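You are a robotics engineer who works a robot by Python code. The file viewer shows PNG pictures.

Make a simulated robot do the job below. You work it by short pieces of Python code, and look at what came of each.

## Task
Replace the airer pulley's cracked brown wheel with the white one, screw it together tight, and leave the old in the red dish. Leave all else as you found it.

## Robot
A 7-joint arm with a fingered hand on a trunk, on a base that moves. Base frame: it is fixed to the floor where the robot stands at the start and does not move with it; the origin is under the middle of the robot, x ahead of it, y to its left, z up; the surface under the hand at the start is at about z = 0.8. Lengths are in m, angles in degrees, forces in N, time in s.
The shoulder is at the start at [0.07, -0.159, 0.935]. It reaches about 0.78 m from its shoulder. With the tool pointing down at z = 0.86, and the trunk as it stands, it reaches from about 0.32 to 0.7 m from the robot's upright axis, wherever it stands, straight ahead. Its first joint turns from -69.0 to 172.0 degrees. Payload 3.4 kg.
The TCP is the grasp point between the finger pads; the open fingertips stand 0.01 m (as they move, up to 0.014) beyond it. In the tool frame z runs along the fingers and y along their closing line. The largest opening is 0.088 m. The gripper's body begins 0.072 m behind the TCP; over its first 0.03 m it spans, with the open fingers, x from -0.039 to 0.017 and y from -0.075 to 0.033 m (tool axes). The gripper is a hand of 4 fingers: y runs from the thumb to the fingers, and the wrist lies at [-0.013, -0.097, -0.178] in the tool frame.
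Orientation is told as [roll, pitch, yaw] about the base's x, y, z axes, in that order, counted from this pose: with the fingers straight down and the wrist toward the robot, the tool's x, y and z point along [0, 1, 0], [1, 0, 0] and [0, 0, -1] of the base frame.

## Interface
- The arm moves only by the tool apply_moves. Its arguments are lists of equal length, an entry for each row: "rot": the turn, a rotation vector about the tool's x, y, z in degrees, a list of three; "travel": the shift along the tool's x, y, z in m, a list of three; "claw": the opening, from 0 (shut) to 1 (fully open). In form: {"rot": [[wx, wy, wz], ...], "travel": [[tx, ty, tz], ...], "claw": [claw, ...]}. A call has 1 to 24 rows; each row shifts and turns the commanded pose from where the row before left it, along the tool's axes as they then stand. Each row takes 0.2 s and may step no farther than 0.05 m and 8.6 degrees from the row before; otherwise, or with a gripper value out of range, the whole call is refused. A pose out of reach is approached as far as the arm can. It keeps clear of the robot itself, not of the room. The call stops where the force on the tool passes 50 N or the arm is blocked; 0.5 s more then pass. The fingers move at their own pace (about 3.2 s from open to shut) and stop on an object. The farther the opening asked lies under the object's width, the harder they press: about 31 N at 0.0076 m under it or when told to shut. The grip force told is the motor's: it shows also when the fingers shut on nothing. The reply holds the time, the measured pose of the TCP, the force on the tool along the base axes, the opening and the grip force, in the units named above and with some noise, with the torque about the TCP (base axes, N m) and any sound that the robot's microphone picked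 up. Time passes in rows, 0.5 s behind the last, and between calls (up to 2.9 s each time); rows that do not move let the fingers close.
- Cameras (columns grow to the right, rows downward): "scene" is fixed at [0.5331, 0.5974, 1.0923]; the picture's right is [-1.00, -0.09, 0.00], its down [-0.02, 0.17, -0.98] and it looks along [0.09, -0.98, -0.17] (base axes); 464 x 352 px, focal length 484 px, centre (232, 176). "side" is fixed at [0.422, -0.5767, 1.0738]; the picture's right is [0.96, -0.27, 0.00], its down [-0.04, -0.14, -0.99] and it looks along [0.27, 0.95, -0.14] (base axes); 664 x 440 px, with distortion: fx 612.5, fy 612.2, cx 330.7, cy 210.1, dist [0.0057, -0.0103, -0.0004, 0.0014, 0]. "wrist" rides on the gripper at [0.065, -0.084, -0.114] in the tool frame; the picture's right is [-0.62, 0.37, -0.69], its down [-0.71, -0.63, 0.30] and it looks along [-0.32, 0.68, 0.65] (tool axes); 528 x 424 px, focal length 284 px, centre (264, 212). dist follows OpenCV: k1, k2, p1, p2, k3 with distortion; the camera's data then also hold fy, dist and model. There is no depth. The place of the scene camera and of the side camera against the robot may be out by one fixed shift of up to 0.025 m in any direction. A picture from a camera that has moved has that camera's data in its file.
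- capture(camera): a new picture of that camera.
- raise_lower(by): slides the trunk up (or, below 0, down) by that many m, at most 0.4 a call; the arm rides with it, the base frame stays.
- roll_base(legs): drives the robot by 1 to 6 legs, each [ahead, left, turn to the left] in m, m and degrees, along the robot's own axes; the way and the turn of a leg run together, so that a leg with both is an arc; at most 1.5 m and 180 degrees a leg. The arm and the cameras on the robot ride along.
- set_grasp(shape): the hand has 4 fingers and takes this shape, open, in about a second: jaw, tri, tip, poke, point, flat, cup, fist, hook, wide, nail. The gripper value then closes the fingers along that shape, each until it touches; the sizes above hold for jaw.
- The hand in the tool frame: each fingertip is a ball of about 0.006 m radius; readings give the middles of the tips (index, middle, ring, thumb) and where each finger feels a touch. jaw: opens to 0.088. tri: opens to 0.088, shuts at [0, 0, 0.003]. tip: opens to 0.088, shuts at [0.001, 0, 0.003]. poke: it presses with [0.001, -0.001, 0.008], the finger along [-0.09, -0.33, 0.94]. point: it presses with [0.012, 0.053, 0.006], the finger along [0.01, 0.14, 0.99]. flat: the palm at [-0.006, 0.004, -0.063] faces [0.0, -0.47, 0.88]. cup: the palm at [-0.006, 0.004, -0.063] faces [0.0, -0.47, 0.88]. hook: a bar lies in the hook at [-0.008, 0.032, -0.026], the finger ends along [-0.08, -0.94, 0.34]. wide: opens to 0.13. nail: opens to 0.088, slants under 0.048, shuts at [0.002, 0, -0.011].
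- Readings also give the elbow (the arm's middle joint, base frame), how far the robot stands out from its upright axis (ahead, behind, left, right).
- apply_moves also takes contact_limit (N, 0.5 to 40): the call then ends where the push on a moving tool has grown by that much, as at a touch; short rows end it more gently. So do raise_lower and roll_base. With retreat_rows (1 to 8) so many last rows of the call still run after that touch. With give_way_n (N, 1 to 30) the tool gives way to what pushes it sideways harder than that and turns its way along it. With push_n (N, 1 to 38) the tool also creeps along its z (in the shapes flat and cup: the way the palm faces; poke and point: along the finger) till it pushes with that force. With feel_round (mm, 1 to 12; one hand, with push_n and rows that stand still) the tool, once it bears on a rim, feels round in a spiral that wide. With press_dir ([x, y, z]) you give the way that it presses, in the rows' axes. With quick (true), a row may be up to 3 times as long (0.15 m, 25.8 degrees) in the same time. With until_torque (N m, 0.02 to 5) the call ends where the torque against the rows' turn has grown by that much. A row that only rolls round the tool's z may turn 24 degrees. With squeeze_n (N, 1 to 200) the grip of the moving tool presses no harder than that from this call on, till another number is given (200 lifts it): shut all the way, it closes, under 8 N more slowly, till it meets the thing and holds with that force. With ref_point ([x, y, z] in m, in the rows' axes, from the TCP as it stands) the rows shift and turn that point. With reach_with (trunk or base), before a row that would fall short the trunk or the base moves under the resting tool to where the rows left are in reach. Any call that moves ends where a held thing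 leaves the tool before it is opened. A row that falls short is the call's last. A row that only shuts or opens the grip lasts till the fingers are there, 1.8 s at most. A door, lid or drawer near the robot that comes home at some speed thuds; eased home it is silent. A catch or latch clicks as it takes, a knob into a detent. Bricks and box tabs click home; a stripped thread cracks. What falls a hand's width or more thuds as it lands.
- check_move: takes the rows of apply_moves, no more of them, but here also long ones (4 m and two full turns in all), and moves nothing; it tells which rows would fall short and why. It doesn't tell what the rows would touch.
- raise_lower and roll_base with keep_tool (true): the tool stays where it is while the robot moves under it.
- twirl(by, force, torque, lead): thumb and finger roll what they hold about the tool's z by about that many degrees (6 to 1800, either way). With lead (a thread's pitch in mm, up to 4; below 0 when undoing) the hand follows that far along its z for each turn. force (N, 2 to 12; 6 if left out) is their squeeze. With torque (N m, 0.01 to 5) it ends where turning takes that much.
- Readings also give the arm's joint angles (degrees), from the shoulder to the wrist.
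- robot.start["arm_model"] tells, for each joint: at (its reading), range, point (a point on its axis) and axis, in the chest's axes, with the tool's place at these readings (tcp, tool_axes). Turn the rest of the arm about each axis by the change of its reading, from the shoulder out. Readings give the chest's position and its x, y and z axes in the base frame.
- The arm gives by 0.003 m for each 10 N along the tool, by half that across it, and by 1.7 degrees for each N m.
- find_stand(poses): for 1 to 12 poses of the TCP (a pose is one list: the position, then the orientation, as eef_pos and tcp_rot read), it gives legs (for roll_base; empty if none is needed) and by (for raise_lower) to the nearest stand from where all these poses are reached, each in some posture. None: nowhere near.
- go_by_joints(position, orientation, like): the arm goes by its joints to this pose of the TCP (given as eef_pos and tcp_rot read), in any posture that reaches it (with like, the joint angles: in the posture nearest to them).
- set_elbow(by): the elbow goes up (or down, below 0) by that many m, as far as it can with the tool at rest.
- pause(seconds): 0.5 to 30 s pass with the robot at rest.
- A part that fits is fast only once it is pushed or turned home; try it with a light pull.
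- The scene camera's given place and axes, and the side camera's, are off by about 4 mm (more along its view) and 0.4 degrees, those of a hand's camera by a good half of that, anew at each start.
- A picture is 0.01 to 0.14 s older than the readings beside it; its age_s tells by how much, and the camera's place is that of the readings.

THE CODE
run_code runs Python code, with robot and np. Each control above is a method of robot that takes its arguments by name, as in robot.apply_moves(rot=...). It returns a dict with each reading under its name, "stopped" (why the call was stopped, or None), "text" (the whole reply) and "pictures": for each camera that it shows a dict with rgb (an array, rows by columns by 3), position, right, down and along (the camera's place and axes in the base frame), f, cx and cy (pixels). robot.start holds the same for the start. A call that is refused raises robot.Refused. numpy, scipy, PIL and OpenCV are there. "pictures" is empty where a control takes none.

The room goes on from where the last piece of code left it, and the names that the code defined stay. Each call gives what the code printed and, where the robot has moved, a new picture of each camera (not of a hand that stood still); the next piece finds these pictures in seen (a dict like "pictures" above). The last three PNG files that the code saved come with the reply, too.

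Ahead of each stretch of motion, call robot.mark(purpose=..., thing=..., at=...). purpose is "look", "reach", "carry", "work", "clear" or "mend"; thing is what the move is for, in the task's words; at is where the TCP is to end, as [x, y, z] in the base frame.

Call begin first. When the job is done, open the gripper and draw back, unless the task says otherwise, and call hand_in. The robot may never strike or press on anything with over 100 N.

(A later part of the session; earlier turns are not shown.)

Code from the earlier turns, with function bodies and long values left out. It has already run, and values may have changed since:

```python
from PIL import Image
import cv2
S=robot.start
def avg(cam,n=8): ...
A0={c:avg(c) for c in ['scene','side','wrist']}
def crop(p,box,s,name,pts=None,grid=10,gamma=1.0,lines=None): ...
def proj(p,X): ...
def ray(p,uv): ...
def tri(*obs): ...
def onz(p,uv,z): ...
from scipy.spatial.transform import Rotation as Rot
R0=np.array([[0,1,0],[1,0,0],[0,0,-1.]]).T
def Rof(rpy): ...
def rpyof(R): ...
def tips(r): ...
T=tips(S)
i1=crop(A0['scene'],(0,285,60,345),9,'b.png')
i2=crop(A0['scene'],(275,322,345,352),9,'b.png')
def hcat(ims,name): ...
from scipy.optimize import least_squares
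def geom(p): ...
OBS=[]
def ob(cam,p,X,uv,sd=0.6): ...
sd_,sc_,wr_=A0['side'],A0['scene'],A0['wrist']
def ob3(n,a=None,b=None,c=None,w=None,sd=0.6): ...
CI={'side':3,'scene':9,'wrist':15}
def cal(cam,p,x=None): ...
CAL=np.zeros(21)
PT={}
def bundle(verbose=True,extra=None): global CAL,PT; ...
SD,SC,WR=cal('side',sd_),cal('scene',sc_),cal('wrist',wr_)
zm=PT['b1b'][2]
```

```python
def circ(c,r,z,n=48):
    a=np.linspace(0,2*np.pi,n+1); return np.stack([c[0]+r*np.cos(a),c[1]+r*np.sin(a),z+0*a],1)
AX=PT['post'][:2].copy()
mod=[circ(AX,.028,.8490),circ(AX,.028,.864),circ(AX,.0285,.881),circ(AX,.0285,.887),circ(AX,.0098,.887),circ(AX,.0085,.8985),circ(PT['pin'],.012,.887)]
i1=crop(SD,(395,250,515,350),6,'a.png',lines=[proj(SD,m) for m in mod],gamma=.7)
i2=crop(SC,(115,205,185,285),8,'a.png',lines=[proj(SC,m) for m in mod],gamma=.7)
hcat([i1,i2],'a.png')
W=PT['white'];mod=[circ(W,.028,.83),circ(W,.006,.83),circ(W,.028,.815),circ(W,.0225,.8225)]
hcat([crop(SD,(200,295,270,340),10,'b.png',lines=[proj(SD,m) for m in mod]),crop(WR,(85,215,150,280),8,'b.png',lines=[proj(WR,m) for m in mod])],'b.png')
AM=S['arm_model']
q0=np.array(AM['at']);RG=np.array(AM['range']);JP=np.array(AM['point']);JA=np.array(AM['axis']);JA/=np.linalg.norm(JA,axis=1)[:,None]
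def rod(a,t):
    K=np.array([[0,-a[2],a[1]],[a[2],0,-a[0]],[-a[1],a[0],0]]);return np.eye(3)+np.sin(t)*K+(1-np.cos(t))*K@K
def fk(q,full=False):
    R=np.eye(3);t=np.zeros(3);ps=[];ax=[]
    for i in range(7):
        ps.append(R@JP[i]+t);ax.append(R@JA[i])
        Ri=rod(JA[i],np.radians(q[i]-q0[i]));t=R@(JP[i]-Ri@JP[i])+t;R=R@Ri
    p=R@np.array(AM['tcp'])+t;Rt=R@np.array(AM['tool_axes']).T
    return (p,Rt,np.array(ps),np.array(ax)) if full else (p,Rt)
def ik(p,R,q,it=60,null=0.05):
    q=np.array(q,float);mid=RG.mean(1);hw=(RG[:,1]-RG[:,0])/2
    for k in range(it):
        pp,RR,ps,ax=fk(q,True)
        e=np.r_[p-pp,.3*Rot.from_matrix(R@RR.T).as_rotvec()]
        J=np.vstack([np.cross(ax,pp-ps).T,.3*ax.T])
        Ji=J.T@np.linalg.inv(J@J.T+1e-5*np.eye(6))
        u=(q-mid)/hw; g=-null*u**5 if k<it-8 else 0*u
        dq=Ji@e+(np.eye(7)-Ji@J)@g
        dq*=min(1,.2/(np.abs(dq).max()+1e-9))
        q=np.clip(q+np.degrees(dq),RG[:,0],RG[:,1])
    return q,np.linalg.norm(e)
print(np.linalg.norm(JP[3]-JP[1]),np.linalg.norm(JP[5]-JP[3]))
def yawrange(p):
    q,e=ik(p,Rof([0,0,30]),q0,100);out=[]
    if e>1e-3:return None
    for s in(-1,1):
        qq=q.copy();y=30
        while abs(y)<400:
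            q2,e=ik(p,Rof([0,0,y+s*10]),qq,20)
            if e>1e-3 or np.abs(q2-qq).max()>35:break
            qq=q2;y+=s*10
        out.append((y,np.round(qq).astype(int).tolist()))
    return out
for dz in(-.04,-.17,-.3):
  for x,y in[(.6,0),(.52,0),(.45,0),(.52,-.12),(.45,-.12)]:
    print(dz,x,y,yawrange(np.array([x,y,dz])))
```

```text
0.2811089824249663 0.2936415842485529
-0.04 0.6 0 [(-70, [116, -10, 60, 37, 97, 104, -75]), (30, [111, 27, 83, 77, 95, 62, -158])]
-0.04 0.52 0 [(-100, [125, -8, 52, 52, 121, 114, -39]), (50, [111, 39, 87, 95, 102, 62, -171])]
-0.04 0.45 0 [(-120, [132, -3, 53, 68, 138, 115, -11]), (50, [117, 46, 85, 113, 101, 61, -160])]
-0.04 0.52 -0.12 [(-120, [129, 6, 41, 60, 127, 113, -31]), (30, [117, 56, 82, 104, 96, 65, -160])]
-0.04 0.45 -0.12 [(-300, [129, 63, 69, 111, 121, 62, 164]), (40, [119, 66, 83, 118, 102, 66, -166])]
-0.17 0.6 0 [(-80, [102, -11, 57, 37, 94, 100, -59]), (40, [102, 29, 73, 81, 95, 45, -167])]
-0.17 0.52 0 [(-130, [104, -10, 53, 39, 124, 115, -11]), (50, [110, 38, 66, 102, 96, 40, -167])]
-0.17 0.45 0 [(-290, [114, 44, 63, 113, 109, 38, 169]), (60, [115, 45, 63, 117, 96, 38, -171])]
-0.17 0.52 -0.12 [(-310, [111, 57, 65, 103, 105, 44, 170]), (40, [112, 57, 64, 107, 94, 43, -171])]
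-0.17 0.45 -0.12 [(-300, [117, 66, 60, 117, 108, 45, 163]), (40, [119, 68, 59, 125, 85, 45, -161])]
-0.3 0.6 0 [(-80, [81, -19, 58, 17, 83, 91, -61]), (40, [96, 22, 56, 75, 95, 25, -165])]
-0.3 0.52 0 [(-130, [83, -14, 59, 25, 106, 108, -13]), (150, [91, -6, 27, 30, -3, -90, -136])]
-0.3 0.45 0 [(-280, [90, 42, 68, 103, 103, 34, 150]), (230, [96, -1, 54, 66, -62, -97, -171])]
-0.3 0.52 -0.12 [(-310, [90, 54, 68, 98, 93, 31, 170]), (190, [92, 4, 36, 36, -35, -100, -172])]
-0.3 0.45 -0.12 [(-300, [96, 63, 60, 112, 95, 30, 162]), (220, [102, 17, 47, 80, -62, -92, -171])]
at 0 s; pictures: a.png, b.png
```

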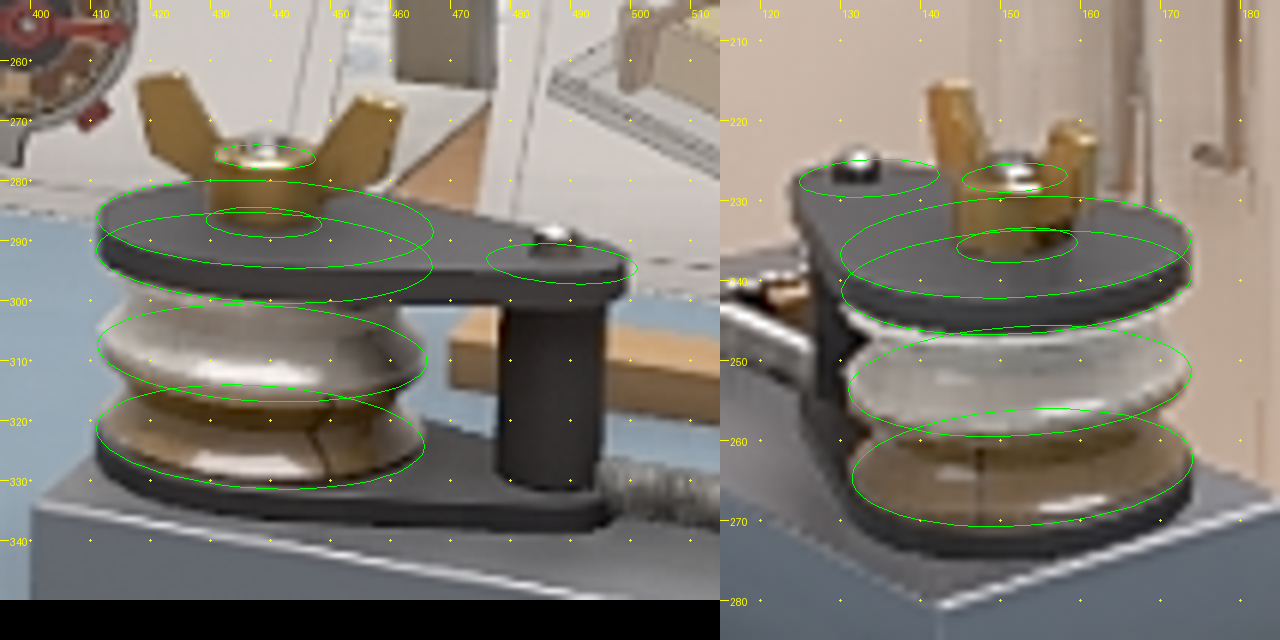

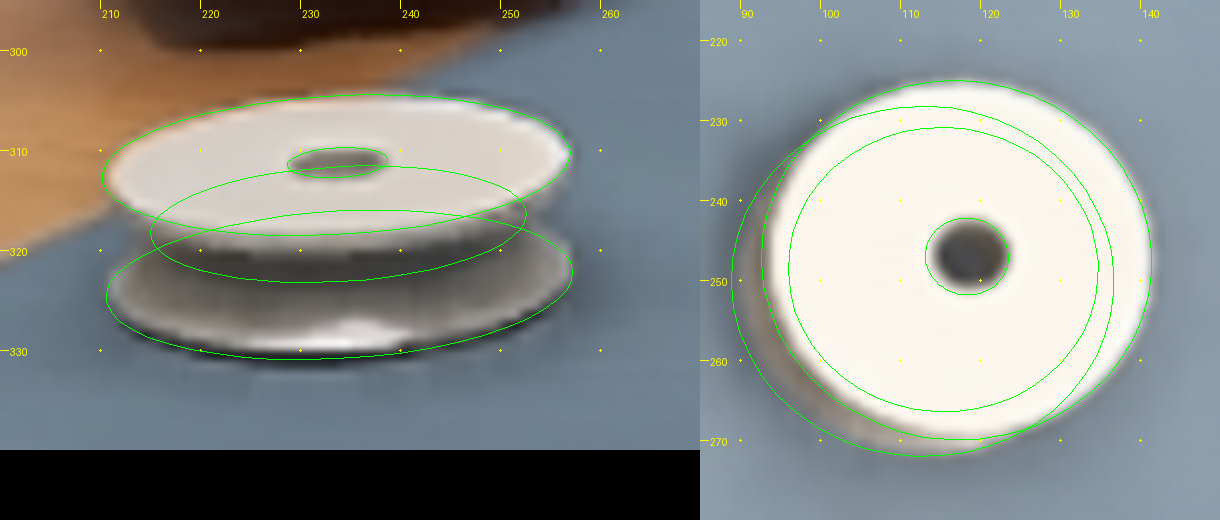

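```python
def Rz(a): return Rot.from_euler('z',a,degrees=True).as_matrix()
def rows_from(p0,Ra,poses):
    rot=[];tr=[];p=np.array(p0,float);R=Ra
    for pp,RR in poses:
        tr.append((R.T@(pp-p)).tolist());rot.append(np.degrees(Rot.from_matrix(R.T@RR).as_rotvec()).tolist());p=pp;R=RR
    return rot,tr
way=[((.697,0,.96),-50),((.697,0,.9),-135),((.697,0,.9),-45),((.697,0,.9),45),((.82,.10,.83),45),((.697,0,.86),45),((.697,0,.94),45),((.54,.35,.89),20),((.54,.35,.82),20),((.503,.156,.825),45),((.697,0,.94),45),((.697,0,.9),-45),((.697,0,.9),-135)]
def test(bx,by,h,dz):
    poses=[(Rz(-h)@(np.array(p)-[bx,by,dz]),Rof([0,0,y-h])) for p,y in way]
    rot,tr=rows_from(S['eef_pos'],Rof(S['tcp_rot']),poses)
    r=robot.check_move(rot=rot,travel=tr,claw=[.5]*len(rot))
    print((bx,by,h,dz),'n',round(.67*bx+.742*by,3),r['text'][:400])
    q=q0.copy()
    for p,R in poses[:10]:
        q,e=ik(p-[0,0,.934],R,q,60);print('   ',np.round(q).astype(int),round(e,4),(Rz(h)@fk(q,True)[2][3]+[bx,by,.934+dz]).round(2))
test(.17,-.10,35,.15)
test(.19,-.12,30,.12)
test(.16,-.10,45,.15)
print(robot.find_stand(poses=[list(p)+[0,0,y] for p,y in way[1:10]]))
```

```text
(0.17, -0.1, 35, 0.15) n 0.04 every row is in reach
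fingertips at the last pose, as now bent (base frame): [[0.442, -0.233, 0.748], [0.439, -0.219, 0.747], [0.436, -0.205, 0.75], [0.539, -0.211, 0.749]]
    [136  33  38 102  98  90 -45] 0.0 [ 0.55 -0.2   1.25]
    [113  27  42  65 134 105  11] 0.0 [ 0.58 -0.14  1.17]
    [130  33  36 106  91  83 -42] 0.0 [ 0.56 -0.19  1.22]
    [ 145   64   24  119   74   39 -132] 0.0 [ 0.54 -0.33  1.18]
    [ 103   40   51   72   95   30 -155] 0.0 [ 0.6  -0.19  1.12]
    [ 128   69   37  118   64   41 -130] 0.0 [ 0.55 -0.34  1.14]
    [ 133   73   49  119   78   54 -141] 0.0 [ 0.54 -0.35  1.14]
    [103 -10  67  65  75  74 -85] 0.0 [0.49 0.02 1.14]
    [ 93 -11  66  62  66  71 -82] 0.0 [0.49 0.03 1.09]
    [109  27  55 127  46  63 -74] 0.0 [ 0.58 -0.13  1.15]
(0.19, -0.12, 30, 0.12) n 0.038 would fall short: row 8 (row 8: the arm would meet the robot's body; short by 0.018 m and 1.0 degrees; another posture of the arm reaches the last pose; with reach_with the robot looks for a place from which the rows are in reach)
fingertips at the last pose, as now bent (base frame): [[0.453, -0.166, 0.778], [0.449, -0.153, 0.777], [0.445, -0.139, 0.78], [0.548, -0.136, 0.779]]
    [136  23  44  97 104  92 -47] 0.0 [ 0.55 -0.2   1.23]
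    [114  18  46  61 137 109  13] 0.0 [ 0.59 -0.15  1.15]
    [130  24  43 102  96  86 -44] 0.0 [ 0.56 -0.2   1.21]
    [ 136   56   40  119   78   43 -129] 0.0 [ 0.56 -0.35  1.16]
    [ 104   32   56   71   93   35 -152] 0.0 [ 0.61 -0.21  1.1 ]
    [ 126   58   45  119   68   43 -125] 0.0 [ 0.57 -0.35  1.13]
    [ 130   61   55  117   82   54 -136] 0.0 [ 0.56 -0.36  1.14]
    [103 -23  73  50  76  77 -93] 0.0 [0.47 0.01 1.1 ]
    [ 91 -23  74  49  64  75 -91] 0.0 [0.48 0.02 1.05]
    [106  19  66 122  53  68 -79] 0.0 [ 0.59 -0.15  1.12]
(0.16, -0.1, 45, 0.15) n 0.033 every row is in reach
fingertips at the last pose, as now bent (base frame): [[0.402, -0.313, 0.748], [0.401, -0.299, 0.747], [0.401, -0.285, 0.75], [0.501, -0.308, 0.749]]
    [143  48  31 108  92  95 -45] 0.0 [ 0.56 -0.2   1.23]
    [120  41  34  72 132 104  11] 0.0 [ 0.59 -0.14  1.17]
    [138  47  27 111  86  85 -42] 0.0 [ 0.57 -0.19  1.22]
    [ 165   36  -19  122   72    6 -112] 0.0 [ 0.5  -0.23  1.29]
    [121  14 -18  77  71 -20 -82] 0.0 [ 0.55 -0.04  1.2 ]
    [161  47 -15 121  51  13 -98] 0.0 [ 0.53 -0.25  1.25]
    [163  15 -26 122  71 -14 -98] 0.0 [ 0.45 -0.15  1.33]
    [118  -4  45  76  93  60 -78] 0.0 [0.47 0.04 1.2 ]
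    [106  -2  48  73  79  61 -73] 0.0 [0.49 0.05 1.14]
    [125  29  36 133  44  54 -60] 0.0 [ 0.56 -0.09  1.21]
{'stopped': None, 'text': 'legs: [[0.225, -0.075, 0.0], [0.0, 0.0, 30.0]]\nby: 0.1', 'legs': [[0.225, -0.075, 0.0], [0.0, 0.0, 30.0]], 'by': 0.1, 'pictures': {}}
at 0 s; pictures: scene, wrist, side
```

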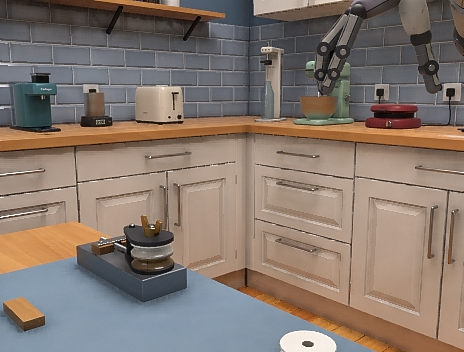

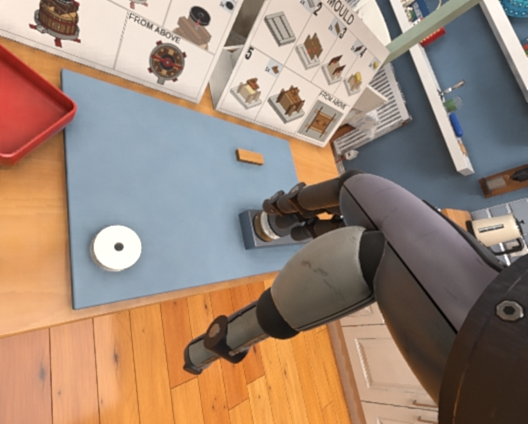

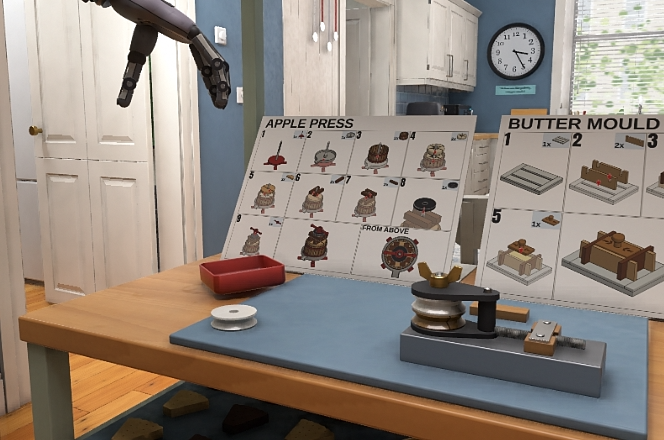

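```python
robot.mark(purpose="reach",thing="the pulley's wing nut",at=[.697,-.002,.94])
r=robot.roll_base(legs=[[.134,-.149,35]],keep_tool=True);print(r['text'])
if not r['stopped']:
    r=robot.raise_lower(by=.15,keep_tool=True);print(r['text'])
```

```text
t: 5.4
eef_pos: [0.4412, 0.1232, 1.0787]
tcp_rot: [0.2, 0.1, -0.1]
wrist_force: [0.3, 0.6, 0.1]
torque: [0.0, 0.01, 0.01]
finger_gap: 0.0877
gripper_force: 0.1
shape: jaw
fingertips: [[0.0043, 0.0491, 0.0023], [-0.0092, 0.0503, 0.0031], [-0.023, 0.0495, -0.0005], [0.0002, -0.0497, 0.001]]
joint angles: [157.5, 14.3, 80.2, 90.8, 118.6, 109.0, -78.3]
elbow: [0.4322, -0.1636, 1.1912]
trunk travel left (down, up): [-0.557, 0.283]
robot x, y, heading: [0.1687, -0.0962, 34.9]
stands out: [0.403, 0.242, 0.262, 0.262]
chest position: [0.1699, -0.1005, 0.9347]
chest axes: [[0.8205, 0.5716, -0.0004], [-0.5716, 0.8205, 0.0004], [0.0005, -0.0001, 1.0]]
t: 8.4
eef_pos: [0.4407, 0.1221, 1.0786]
tcp_rot: [0.2, 0.1, -0.1]
wrist_force: [-0.2, 0.3, 0.6]
torque: [-0.01, -0.01, 0.0]
finger_gap: 0.0877
gripper_force: 0.1
shape: jaw
fingertips: [[0.0043, 0.0491, 0.0023], [-0.0092, 0.0503, 0.0031], [-0.023, 0.0495, -0.0005], [0.0002, -0.0497, 0.001]]
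joint angles: [150.3, 16.0, 74.2, 116.9, 113.4, 92.0, -57.4]
elbow: [0.4642, -0.1523, 1.32]
trunk travel left (down, up): [-0.707, 0.133]
robot x, y, heading: [0.1686, -0.0961, 34.8]
stands out: [0.403, 0.242, 0.262, 0.273]
chest position: [0.1692, -0.1006, 1.0841]
chest axes: [[0.8207, 0.5714, -0.0003], [-0.5714, 0.8207, 0.0006], [0.0006, -0.0003, 1.0]]
at 8 s; pictures: scene, wrist, side
```

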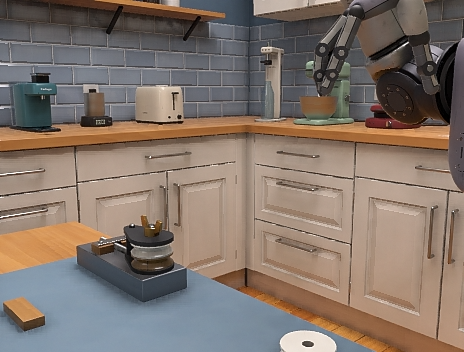

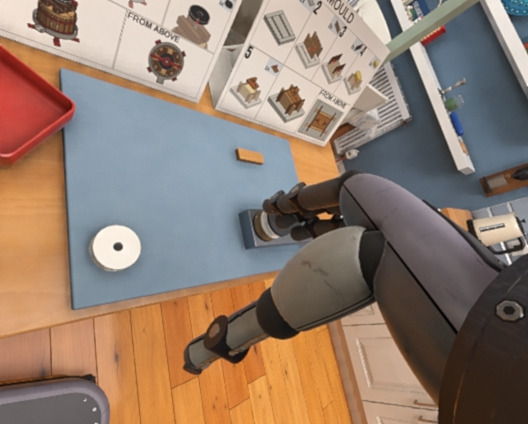

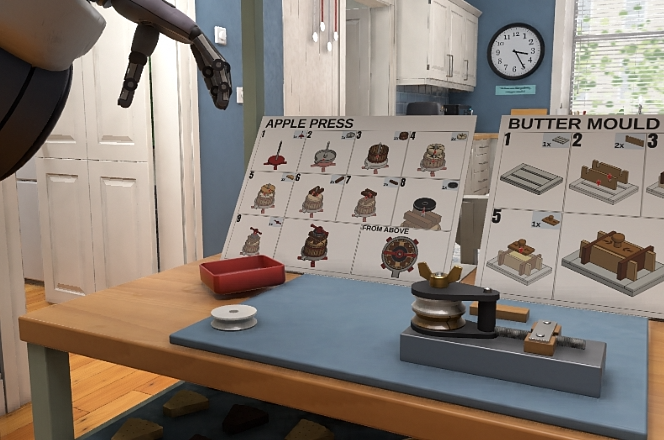

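```python
CMD={'p':np.array(r['eef_pos'],float),'R':Rof(r['tcp_rot']),'c':1.0}
LAST=r
def show(r):
    ks=['t','stopped','eef_pos','tcp_rot','wrist_force','torque','finger_gap','gripper_force','fingertips','joint angles']
    skip=set(ks)|{'text','pictures','elbow','stands out','chest axes','chest position','robot x, y, heading','trunk travel left (down, up)','shape'}
    print('; '.join(f"{k}={r.get(k)}" for k in ks+[k for k in r if k not in skip]))
def meas(n=8):
    rs=[robot.capture(camera='scene') for i in range(n)]
    return np.mean([x['eef_pos'] for x in rs],0),Rot.from_matrix([Rof(x['tcp_rot']) for x in rs]).mean().as_matrix(),np.mean([x['wrist_force'] for x in rs],0),np.mean([x['torque'] for x in rs],0)
def sync():
    p,R,F,Tq=meas();CMD['p']=p;CMD['R']=R
def send(poses,claws,quiet=False,**kw):
    global LAST
    rot,tr=rows_from(CMD['p'],CMD['R'],poses)
    rot=np.round(rot,5).tolist();tr=np.round(tr,7).tolist()
    r=robot.apply_moves(rot=rot,travel=tr,claw=[float(np.clip(c,0,1)) for c in claws],**kw)
    CMD['p'],CMD['R']=np.array(poses[-1][0]),poses[-1][1];CMD['c']=claws[-1];LAST=r
    if r['stopped']: sync()
    if not quiet: show(r)
    return r
def plan(wps,step=.035,ang=8.0,blend=.02):
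    # wps: (position, yaw or rpy, opening in m or None[, step]); corners are rounded, the ends eased
    P_=[CMD['p']];Rs=[CMD['R']];Cs=[CMD['c']];St=[]
    for w in wps:
        P_.append(np.array(w[0],float));Rs.append(Rof([0,0,w[1]]) if np.isscalar(w[1]) else Rof(w[1]));Cs.append(Cs[-1] if w[2] is None else w[2]/.088);St.append(w[3] if len(w)>3 else step)
    dur=[max(np.linalg.norm(P_[i+1]-P_[i])/St[i],np.degrees(Rot.from_matrix(Rs[i].T@Rs[i+1]).magnitude())/ang,1e-3) for i in range(len(wps))]
    tt=np.r_[0,np.cumsum(dur)]
    def at(t):
        t=np.clip(t,0,tt[-1]);i=min(np.searchsorted(tt,t,'right')-1,len(dur)-1);u=(t-tt[i])/dur[i]
        return P_[i]+u*(P_[i+1]-P_[i]),Rs[i]@Rot.from_rotvec(u*Rot.from_matrix(Rs[i].T@Rs[i+1]).as_rotvec()).as_matrix(),Cs[i]+u*(Cs[i+1]-Cs[i])
    n=int(np.ceil(tt[-1]))+1;w=np.ones(n);w[0]=w[-1]=.5
    ts=np.cumsum(w)/w.sum()*tt[-1]
    out=[at(t) for t in ts]
    return [(o[0],o[1]) for o in out],[o[2] for o in out]
def go(wps,step=.035,ang=8.0,**kw):
    poses,cl=plan(wps,step,ang)
    for i in range(0,len(poses),24):
        r=send(poses[i:i+24],cl[i:i+24],**kw)
        if r['stopped']:break
    return r
c=robot.capture(camera='scene');print([k for k in c])
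sync();print(CMD['p'],rpyof(CMD['R']))
robot.mark(purpose="reach",thing="the pulley's wing nut",at=[.697,-.002,.9])
r=robot.set_grasp(shape='tri');show(r)
poses,cl=plan([((.695,-.001,.935),-135,.034)],ang=8.4);print(len(poses))
rot,tr=rows_from(CMD['p'],CMD['R'],poses);print(robot.check_move(rot=rot,travel=tr,claw=cl)['text'])
```

```text
['stopped', 'text', 'taken', 'pictures']
Traceback (most recent call last):
  File "code9", line 43, in <module>
    sync();print(CMD['p'],rpyof(CMD['R']))
    ~~~~^^
  File "code9", line 12, in sync
    p,R,F,Tq=meas();CMD['p']=p;CMD['R']=R
             ~~~~^^
  File "code9", line 10, in meas
    return np.mean([x['eef_pos'] for x in rs],0),Rot.from_matrix([Rof(x['tcp_rot']) for x in rs]).mean().as_matrix(),np.mean([x['wrist_force'] for x in rs],0),np.mean([x['torque'] for x in rs],0)
                    ~^^^^^^^^^^^
KeyError: 'eef_pos'
at 8 s; pictures: none, as the robot has not moved
```

```python
print(c['text'],c['taken'])
for i in range(3):
    w=robot.capture(camera='wrist')['pictures']['wrist'];print(w['position'],w['along'])
Ch=np.array(S['chest axes']).T
p_start=np.array(S['chest position'])+Ch@np.array(AM['tcp']);R_start=Rot.from_matrix(Ch@np.array(AM['tool_axes']).T).as_matrix()
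print(p_start,rpyof(R_start))
CAMp=R_start.T@(wr_['position']-p_start);CAMR=R_start.T@np.stack([wr_['right'],wr_['down'],wr_['along']],1);print(CAMp)
def toolof(w):
    R=Rot.from_matrix(np.stack([w['right'],w['down'],w['along']],1)@CAMR.T).as_matrix();return w['position']-R@CAMp,R
def sync():
    CMD['p'],CMD['R']=toolof(robot.capture(camera='wrist')['pictures']['wrist'])
sync();print(CMD['p'],rpyof(CMD['R']))
robot.mark(purpose="reach",thing="the pulley's wing nut",at=[.697,-.002,.9])
r=robot.set_grasp(shape='tri');show(r)
poses,cl=plan([((.695,-.001,.935),-135,.034)],ang=8.4);print(len(poses))
rot,tr=rows_from(CMD['p'],CMD['R'],poses);print(robot.check_move(rot=rot,travel=tr,claw=cl)['text'])
```

```text
taken 
[0.3577 0.1857 1.1928] [ 0.681  -0.3243 -0.6566]
[0.3577 0.1857 1.1928] [ 0.681  -0.3243 -0.6566]
[0.3577 0.1857 1.1928] [ 0.681  -0.3243 -0.6566]
[0.4396 0.1244 1.0796] [-0.0057 -0.      0.0057]
[ 0.0647 -0.0826 -0.1134]
[0.4399 0.1212 1.0791] [ 0.1672  0.1    -0.1524]
t=9.3; stopped=None; eef_pos=[0.4408, 0.1223, 1.0792]; tcp_rot=[0.2, 0.1, -0.1]; wrist_force=[0.1, 0.1, -0.1]; torque=[0.05, -0.02, -0.02]; finger_gap=0.0865; gripper_force=0.0; fingertips=[[0.0073, 0.0485, 0.0019], [-0.0074, 0.0496, 0.0025], [-0.0211, -0.0059, -0.0426], [0.0002, -0.0497, 0.001]]; joint angles=[150.4, 16.1, 74.2, 117.0, 113.5, 92.1, -57.5]
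18
every row is in reach
fingertips at the last pose, as now bent (base frame): [[0.666, -0.039, 0.934], [0.656, -0.03, 0.933], [0.685, 0.02, 0.978], [0.731, 0.036, 0.935]]
at 9 s; pictures: scene, wrist, side
```

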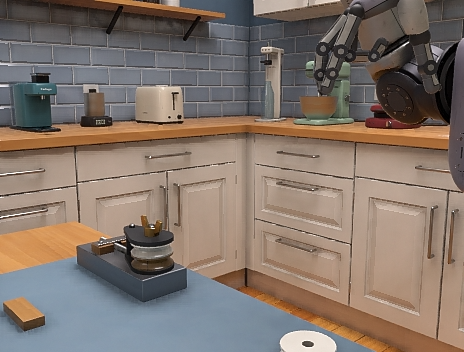

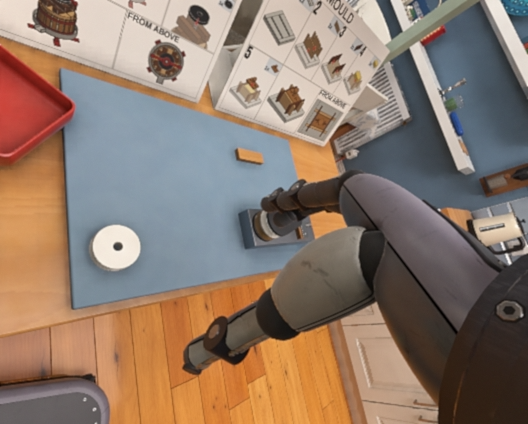

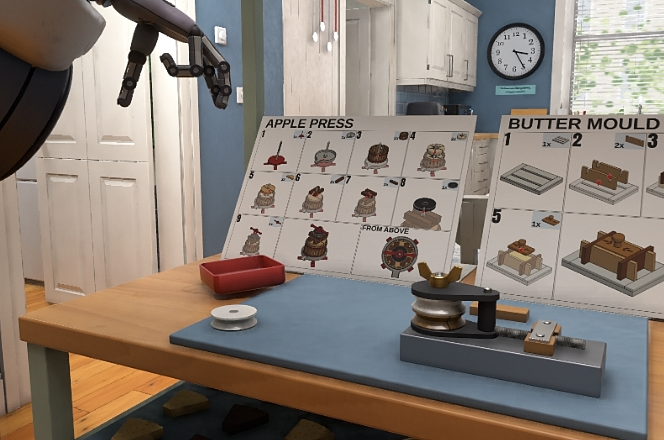

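```python
CAMp=np.array([.0648,-.0835,-.1139])
CMD['p']=np.array([.4408,.1221,1.079]);CMD['R']=Rof([.17,.1,-.13])
LOG=[]
def look(n=4):
    A={c:avg(c,n if c!='wrist' else 2*n) for c in ['scene','side','wrist']}
    p,R=toolof(A['wrist']);print('cmd',CMD['p'],rpyof(CMD['R']).round(2),'cam-tool',p,rpyof(R).round(2),'eef',LAST['eef_pos'])
    A['r']=LAST;A['cmd']=dict(CMD);LOG.append(A);return A
def views(A,X,half=.05,pts=None,lines=None,names='abc',gamma=.7,size=900,join=False):
    ims=[]
    for cam,nm in zip(['side','scene','wrist'],names):
        p=cal(cam,A[cam]);u,v=proj(p,X)[0];h=int(half*p['f']/((np.array(X)-p['position'])@p['along']))
        ims.append(crop(p,(int(u)-h,int(v)-h,int(u)+h,int(v)+h),max(1,size//(2*h)),'a.png' if join else nm+'.png',pts=None if pts is None else proj(p,pts),gamma=gamma,lines=None if lines is None else [proj(p,l) for l in lines]))
    if join: hcat(ims,'a.png')
r=go([((.697,-.002,.93),-135,.034)],ang=8.4)
A1=look()
views(A1,[.697,-.002,.915],pts=np.vstack([tips(r),PT['post'],PT['pin']]))
```

```text
t=14.2; stopped=None; eef_pos=[0.698, 0.0001, 0.9322]; tcp_rot=[-0.2, 0.0, -134.8]; wrist_force=[-0.5, 0.8, -0.4]; torque=[-0.03, 0.0, 0.01]; finger_gap=0.0345; gripper_force=0.3; fingertips=[[0.007, 0.0223, 0.0033], [-0.0084, 0.0234, 0.0032], [-0.0215, -0.0066, -0.0472], [0.0003, -0.023, 0.0017]]; joint angles=[120.9, 22.4, 31.0, 64.5, 143.1, 105.1, 6.1]; joints allow a turn about the tool's z of=[180.0, -190.0]
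cmd [ 0.697 -0.002  0.93 ] [   0.    0. -135.] cam-tool [ 0.6976 -0.0013  0.9305] [  -0.09   -0.04 -134.84] eef [0.698, 0.0001, 0.9322]
at 14 s; pictures: scene, wrist, side, a.png, b.png, c.png
```

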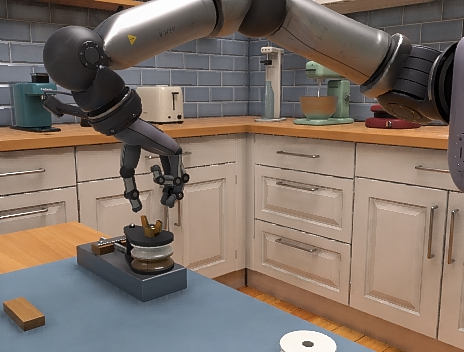

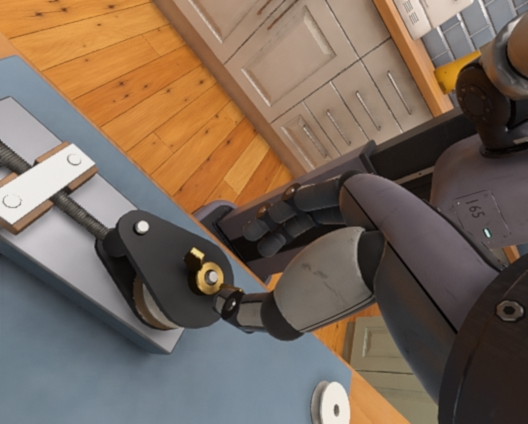

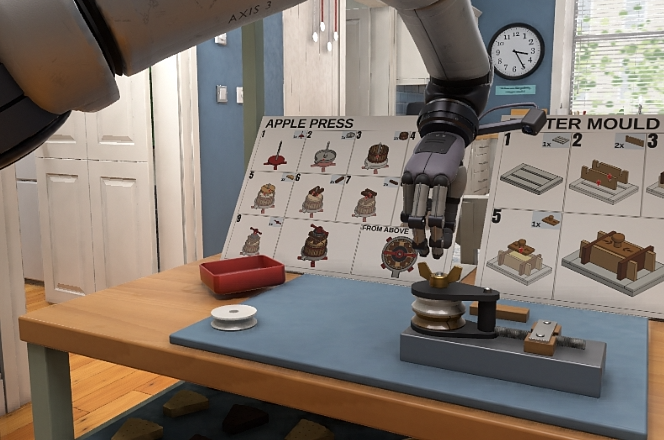

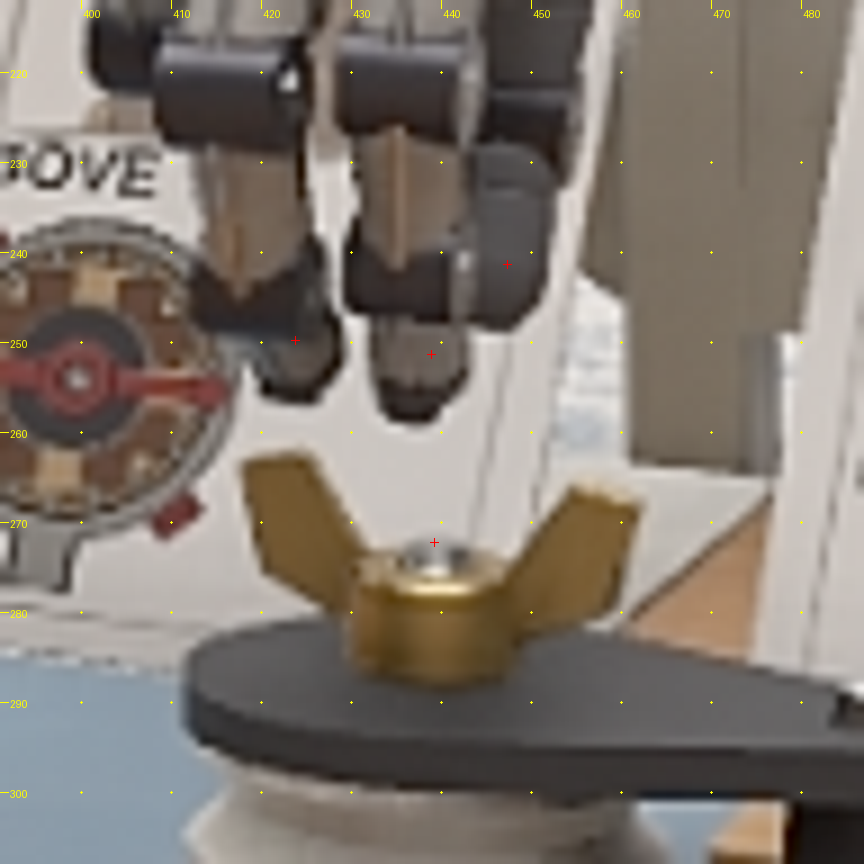

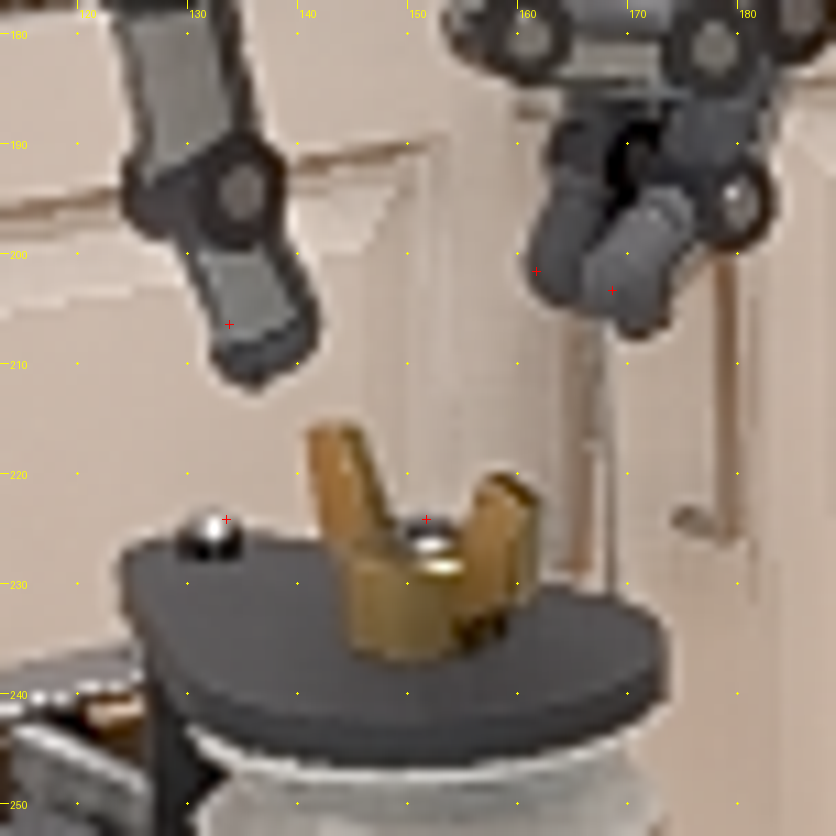

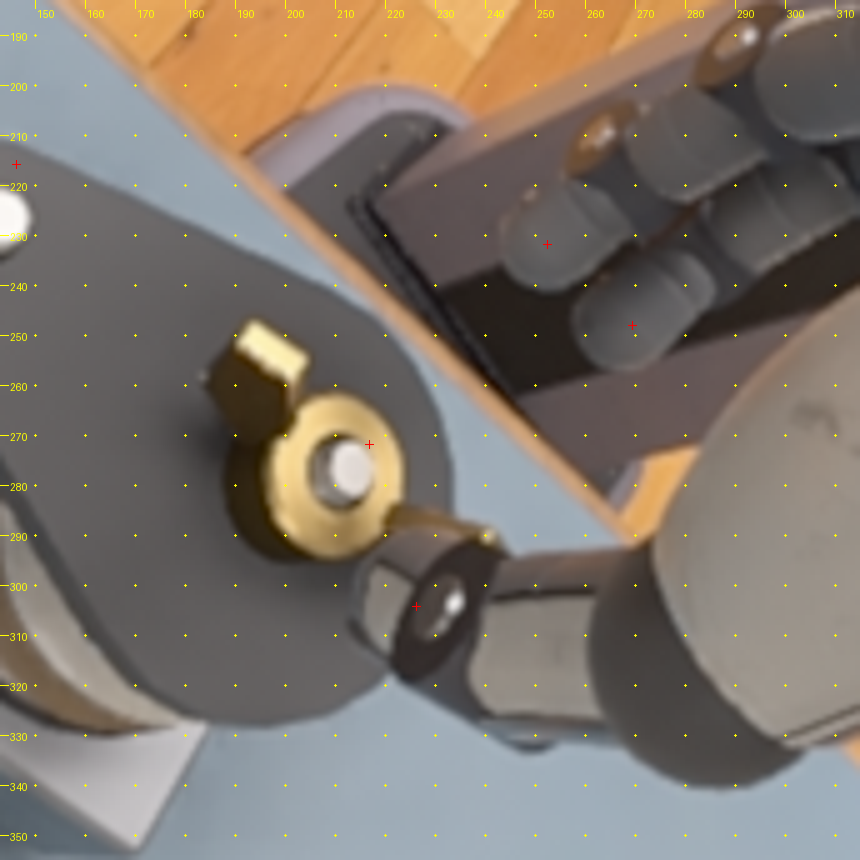

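```python
crop(A1['wrist'],(0,130,250,370),5,'a.png',gamma=.7)
crop(A1['wrist'],(300,370,360,424),10,'b.png')
print(toolof(r['pictures']['wrist'])[0], toolof(seen['wrist'])[0], toolof(A1['wrist'])[0])
```

```text
Traceback (most recent call last):
  File "code12", line 4, in <module>
    print(toolof(r['pictures']['wrist'])[0], toolof(seen['wrist'])[0], toolof(A1['wrist'])[0])
                 ~~~~~~~~~~~~~^^^^^^^^^
KeyError: 'wrist'
at 14 s; pictures: a.png, b.png
```

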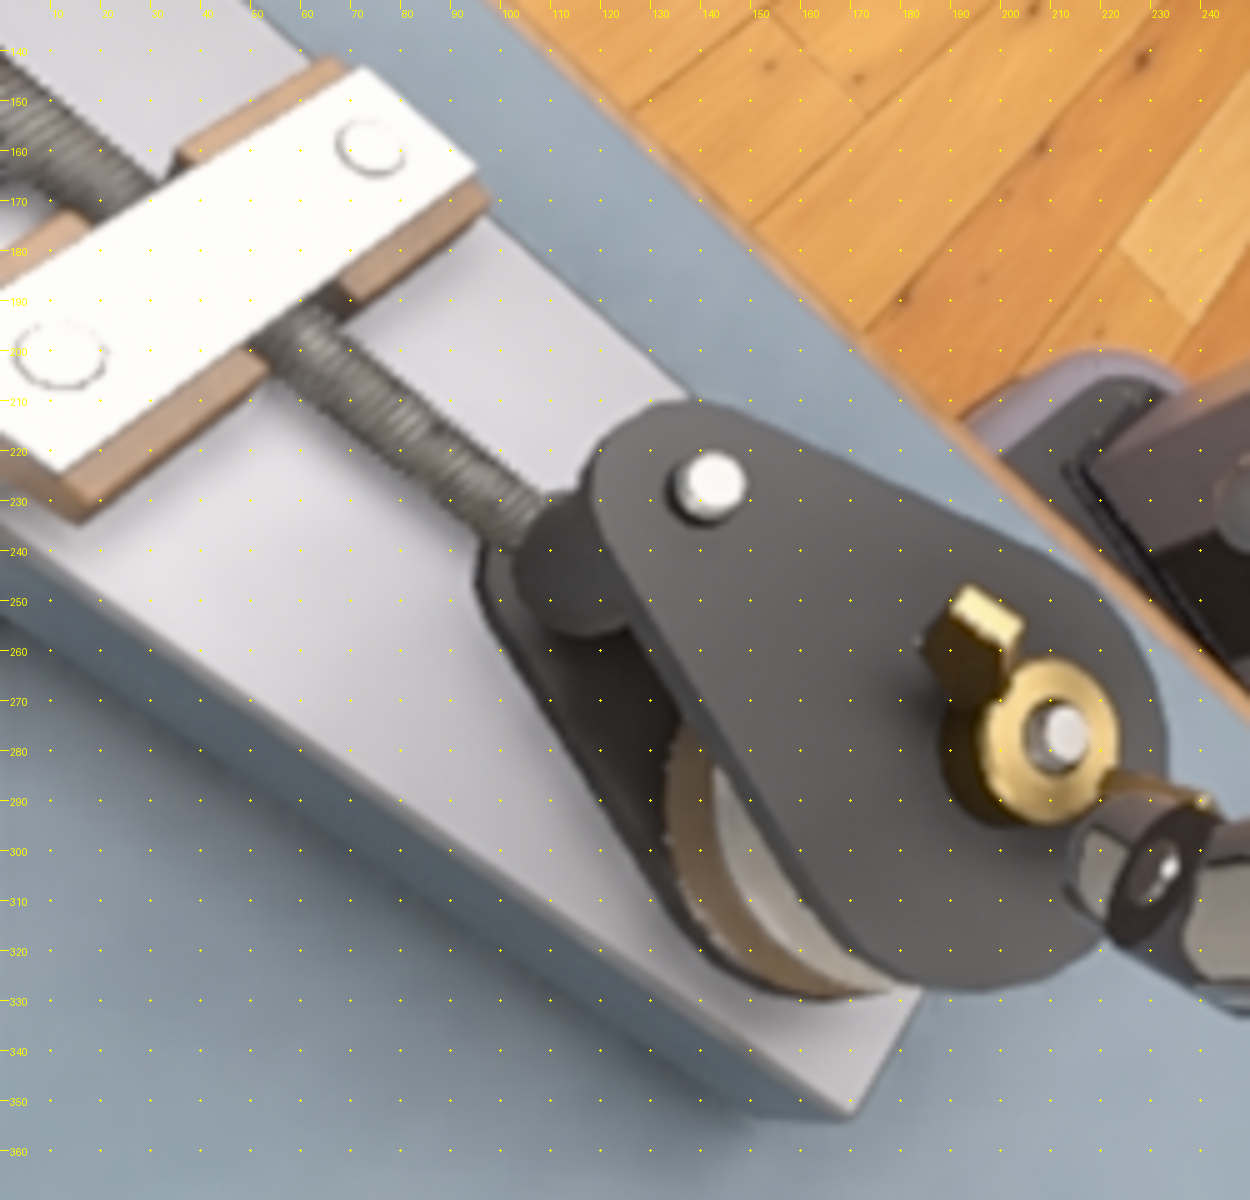

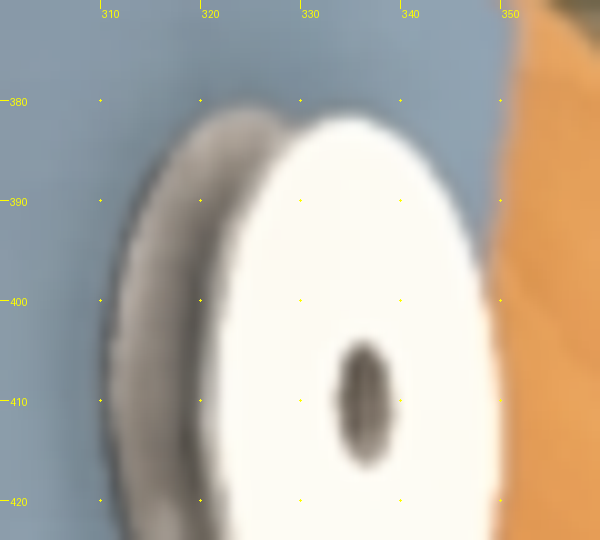

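```python
OBS[:]=[o for o in OBS if not(isinstance(o[2],str) and o[2] in('pin','post'))]
w1=A1['wrist']
ob3('post',(439.3,273),(151.8,224.7),(213.3,276.7),w=w1,sd=.5)
ob3('pin',(487.7,288.5),(132,224.3),(143.3,226.5),w=w1,sd=.5)
ob3('white',None,None,(336.5,410.3),w=w1)
ob3('b2t',None,None,(170,353.5),w=w1)
ob3('wingR',(458.3,266.5),(143.7,215.3),(197.3,253.3),w=w1)
ob3('scr2',(547,322.3),(101.3,241.7),(12,201),w=w1,sd=1)
def tipsw(A):
    p,R=toolof(A['wrist']);return p+np.array(A['r']['fingertips'])@R.T
T1=tipsw(A1)
ob3(T1[0],(437.7,251),(165.2,200.3),(252.3,231.7),w=w1,sd=1)
ob3(T1[1],(423.5,250.5),(170.5,202.7),(267.3,247.7),w=w1,sd=1)
ob3(T1[3],(446,243),(137,206.3),(225.5,301),w=w1,sd=1)
bundle()
views(A1,[.697,-.002,.915],pts=np.vstack([T1,PT['post'],PT['pin']]),size=560,half=.04,join=True)
print(toolof(seen['wrist'])[0])
```

```text
cost 27.00863846784013 89
[[ 0.0028  0.0075 -0.0174]
 [-0.0004  0.0002  0.0013]
 [ 0.0002 -0.0012  0.0021]
 [-0.0003  0.      0.0012]
 [-0.0006 -0.0006  0.0001]
 [ 0.0016 -0.0012 -0.003 ]
 [ 0.0011 -0.001  -0.0015]]
b1b [ 0.6546 -0.0058  0.8116] [0.0006 0.0008 0.0006]
b1t [ 0.6544 -0.0058  0.8399] [0.0006 0.0008 0.0006]
b2b [0.7011 0.0436 0.8113] [0.0009 0.0012 0.0007]
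b2t [0.7007 0.0441 0.8399] [0.0005 0.0004 0.0006]
b3t [ 0.8401 -0.0824  0.8397] [0.0009 0.001  0.0006]
m1 [0.4263 0.1414 0.8111] [0.0008 0.0011 0.0007]
m3 [1.0054 0.0411 0.8112] [0.0023 0.002  0.0008]
pin [ 0.7355 -0.034   0.89  ] [0.0004 0.0004 0.0005]
post [ 0.6988 -0.0003  0.9001] [0.0004 0.0003 0.0005]
scr2 [ 0.7901 -0.0559  0.8564] [0.0005 0.0007 0.0009]
w1b [0.7966 0.1117 0.8113] [0.0007 0.0008 0.0007]
w1t [0.7962 0.1109 0.8219] [0.0007 0.0008 0.0007]
w2t [0.8115 0.1295 0.8224] [0.001  0.0012 0.0008]
w3t [0.8476 0.0648 0.8224] [0.0008 0.0009 0.0007]
w4t [0.8633 0.0823 0.8223] [0.0008 0.0009 0.0007]
white [0.5029 0.1567 0.8277] [0.0004 0.0005 0.0005]
wingR [ 0.7136 -0.0136  0.9088] [0.0004 0.0004 0.0006]
res wrist [0.3901 0.1236 1.0781] [ 1.4365 -2.1482]
res scene [0.4889 0.1277 1.0768] [ 2.067  -0.5331]
[ 0.6976 -0.0013  0.9305]
at 14 s; pictures: a.png
```

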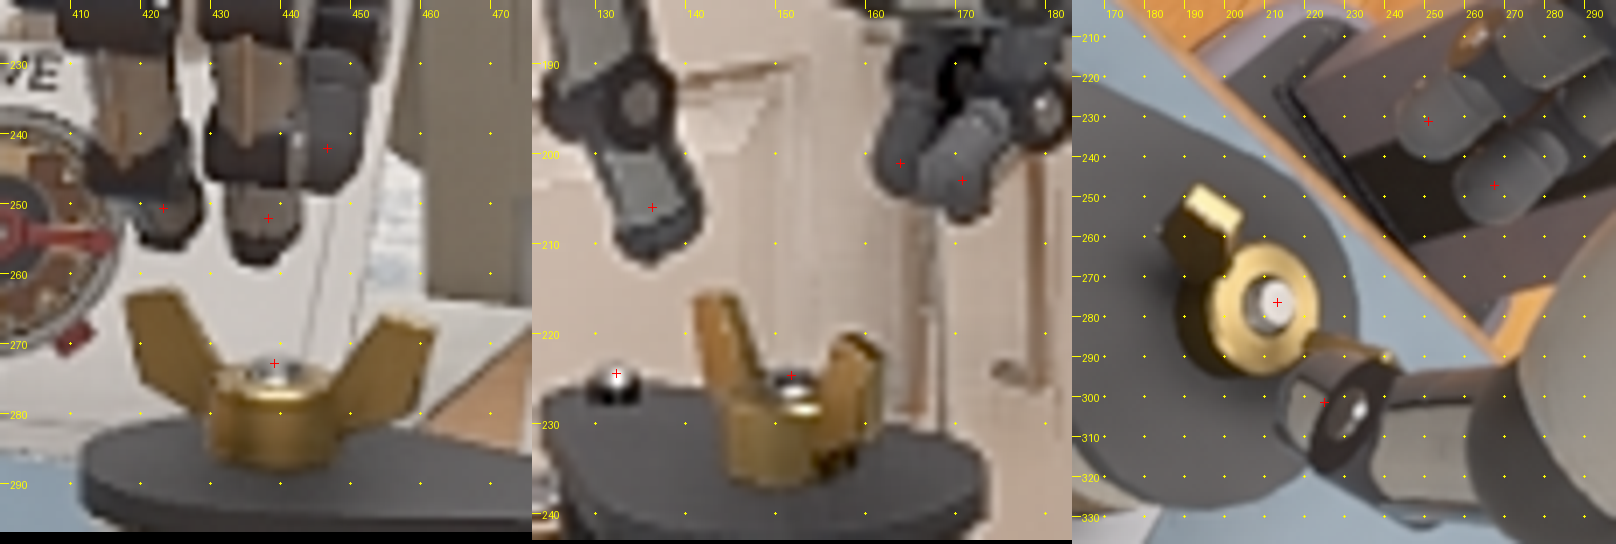

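```python
AX=PT['post'][:2].copy();PIN=PT['pin'][:2].copy()
def wing(c,z0,ang):
    d=np.array([np.cos(np.radians(ang)),np.sin(np.radians(ang))])
    pr=[(.0095,.0045),(.021,.0105),(.0238,.023),(.0168,.023),(.0085,.012)]
    return [np.array([[*(c[:2]+s*r*d),z0+h] for r,h in pr]) for s in(1,-1)]
def nutmod(c,z0,ang): return [circ(c,.010,z0),circ(c,.009,z0+.012)]+wing(np.array(c),z0,ang)
mod=[circ(AX,.0275,.8465),circ(AX,.0275,.8625),circ(AX,.028,.880),circ(AX,.028,.886),circ(PIN,.011,.886)]+nutmod(AX,.886,-42)
views(A1,[.71,-.01,.885],lines=mod,size=900,half=.055)
```

```text
at 14 s; pictures: a.png, b.png, c.png
```

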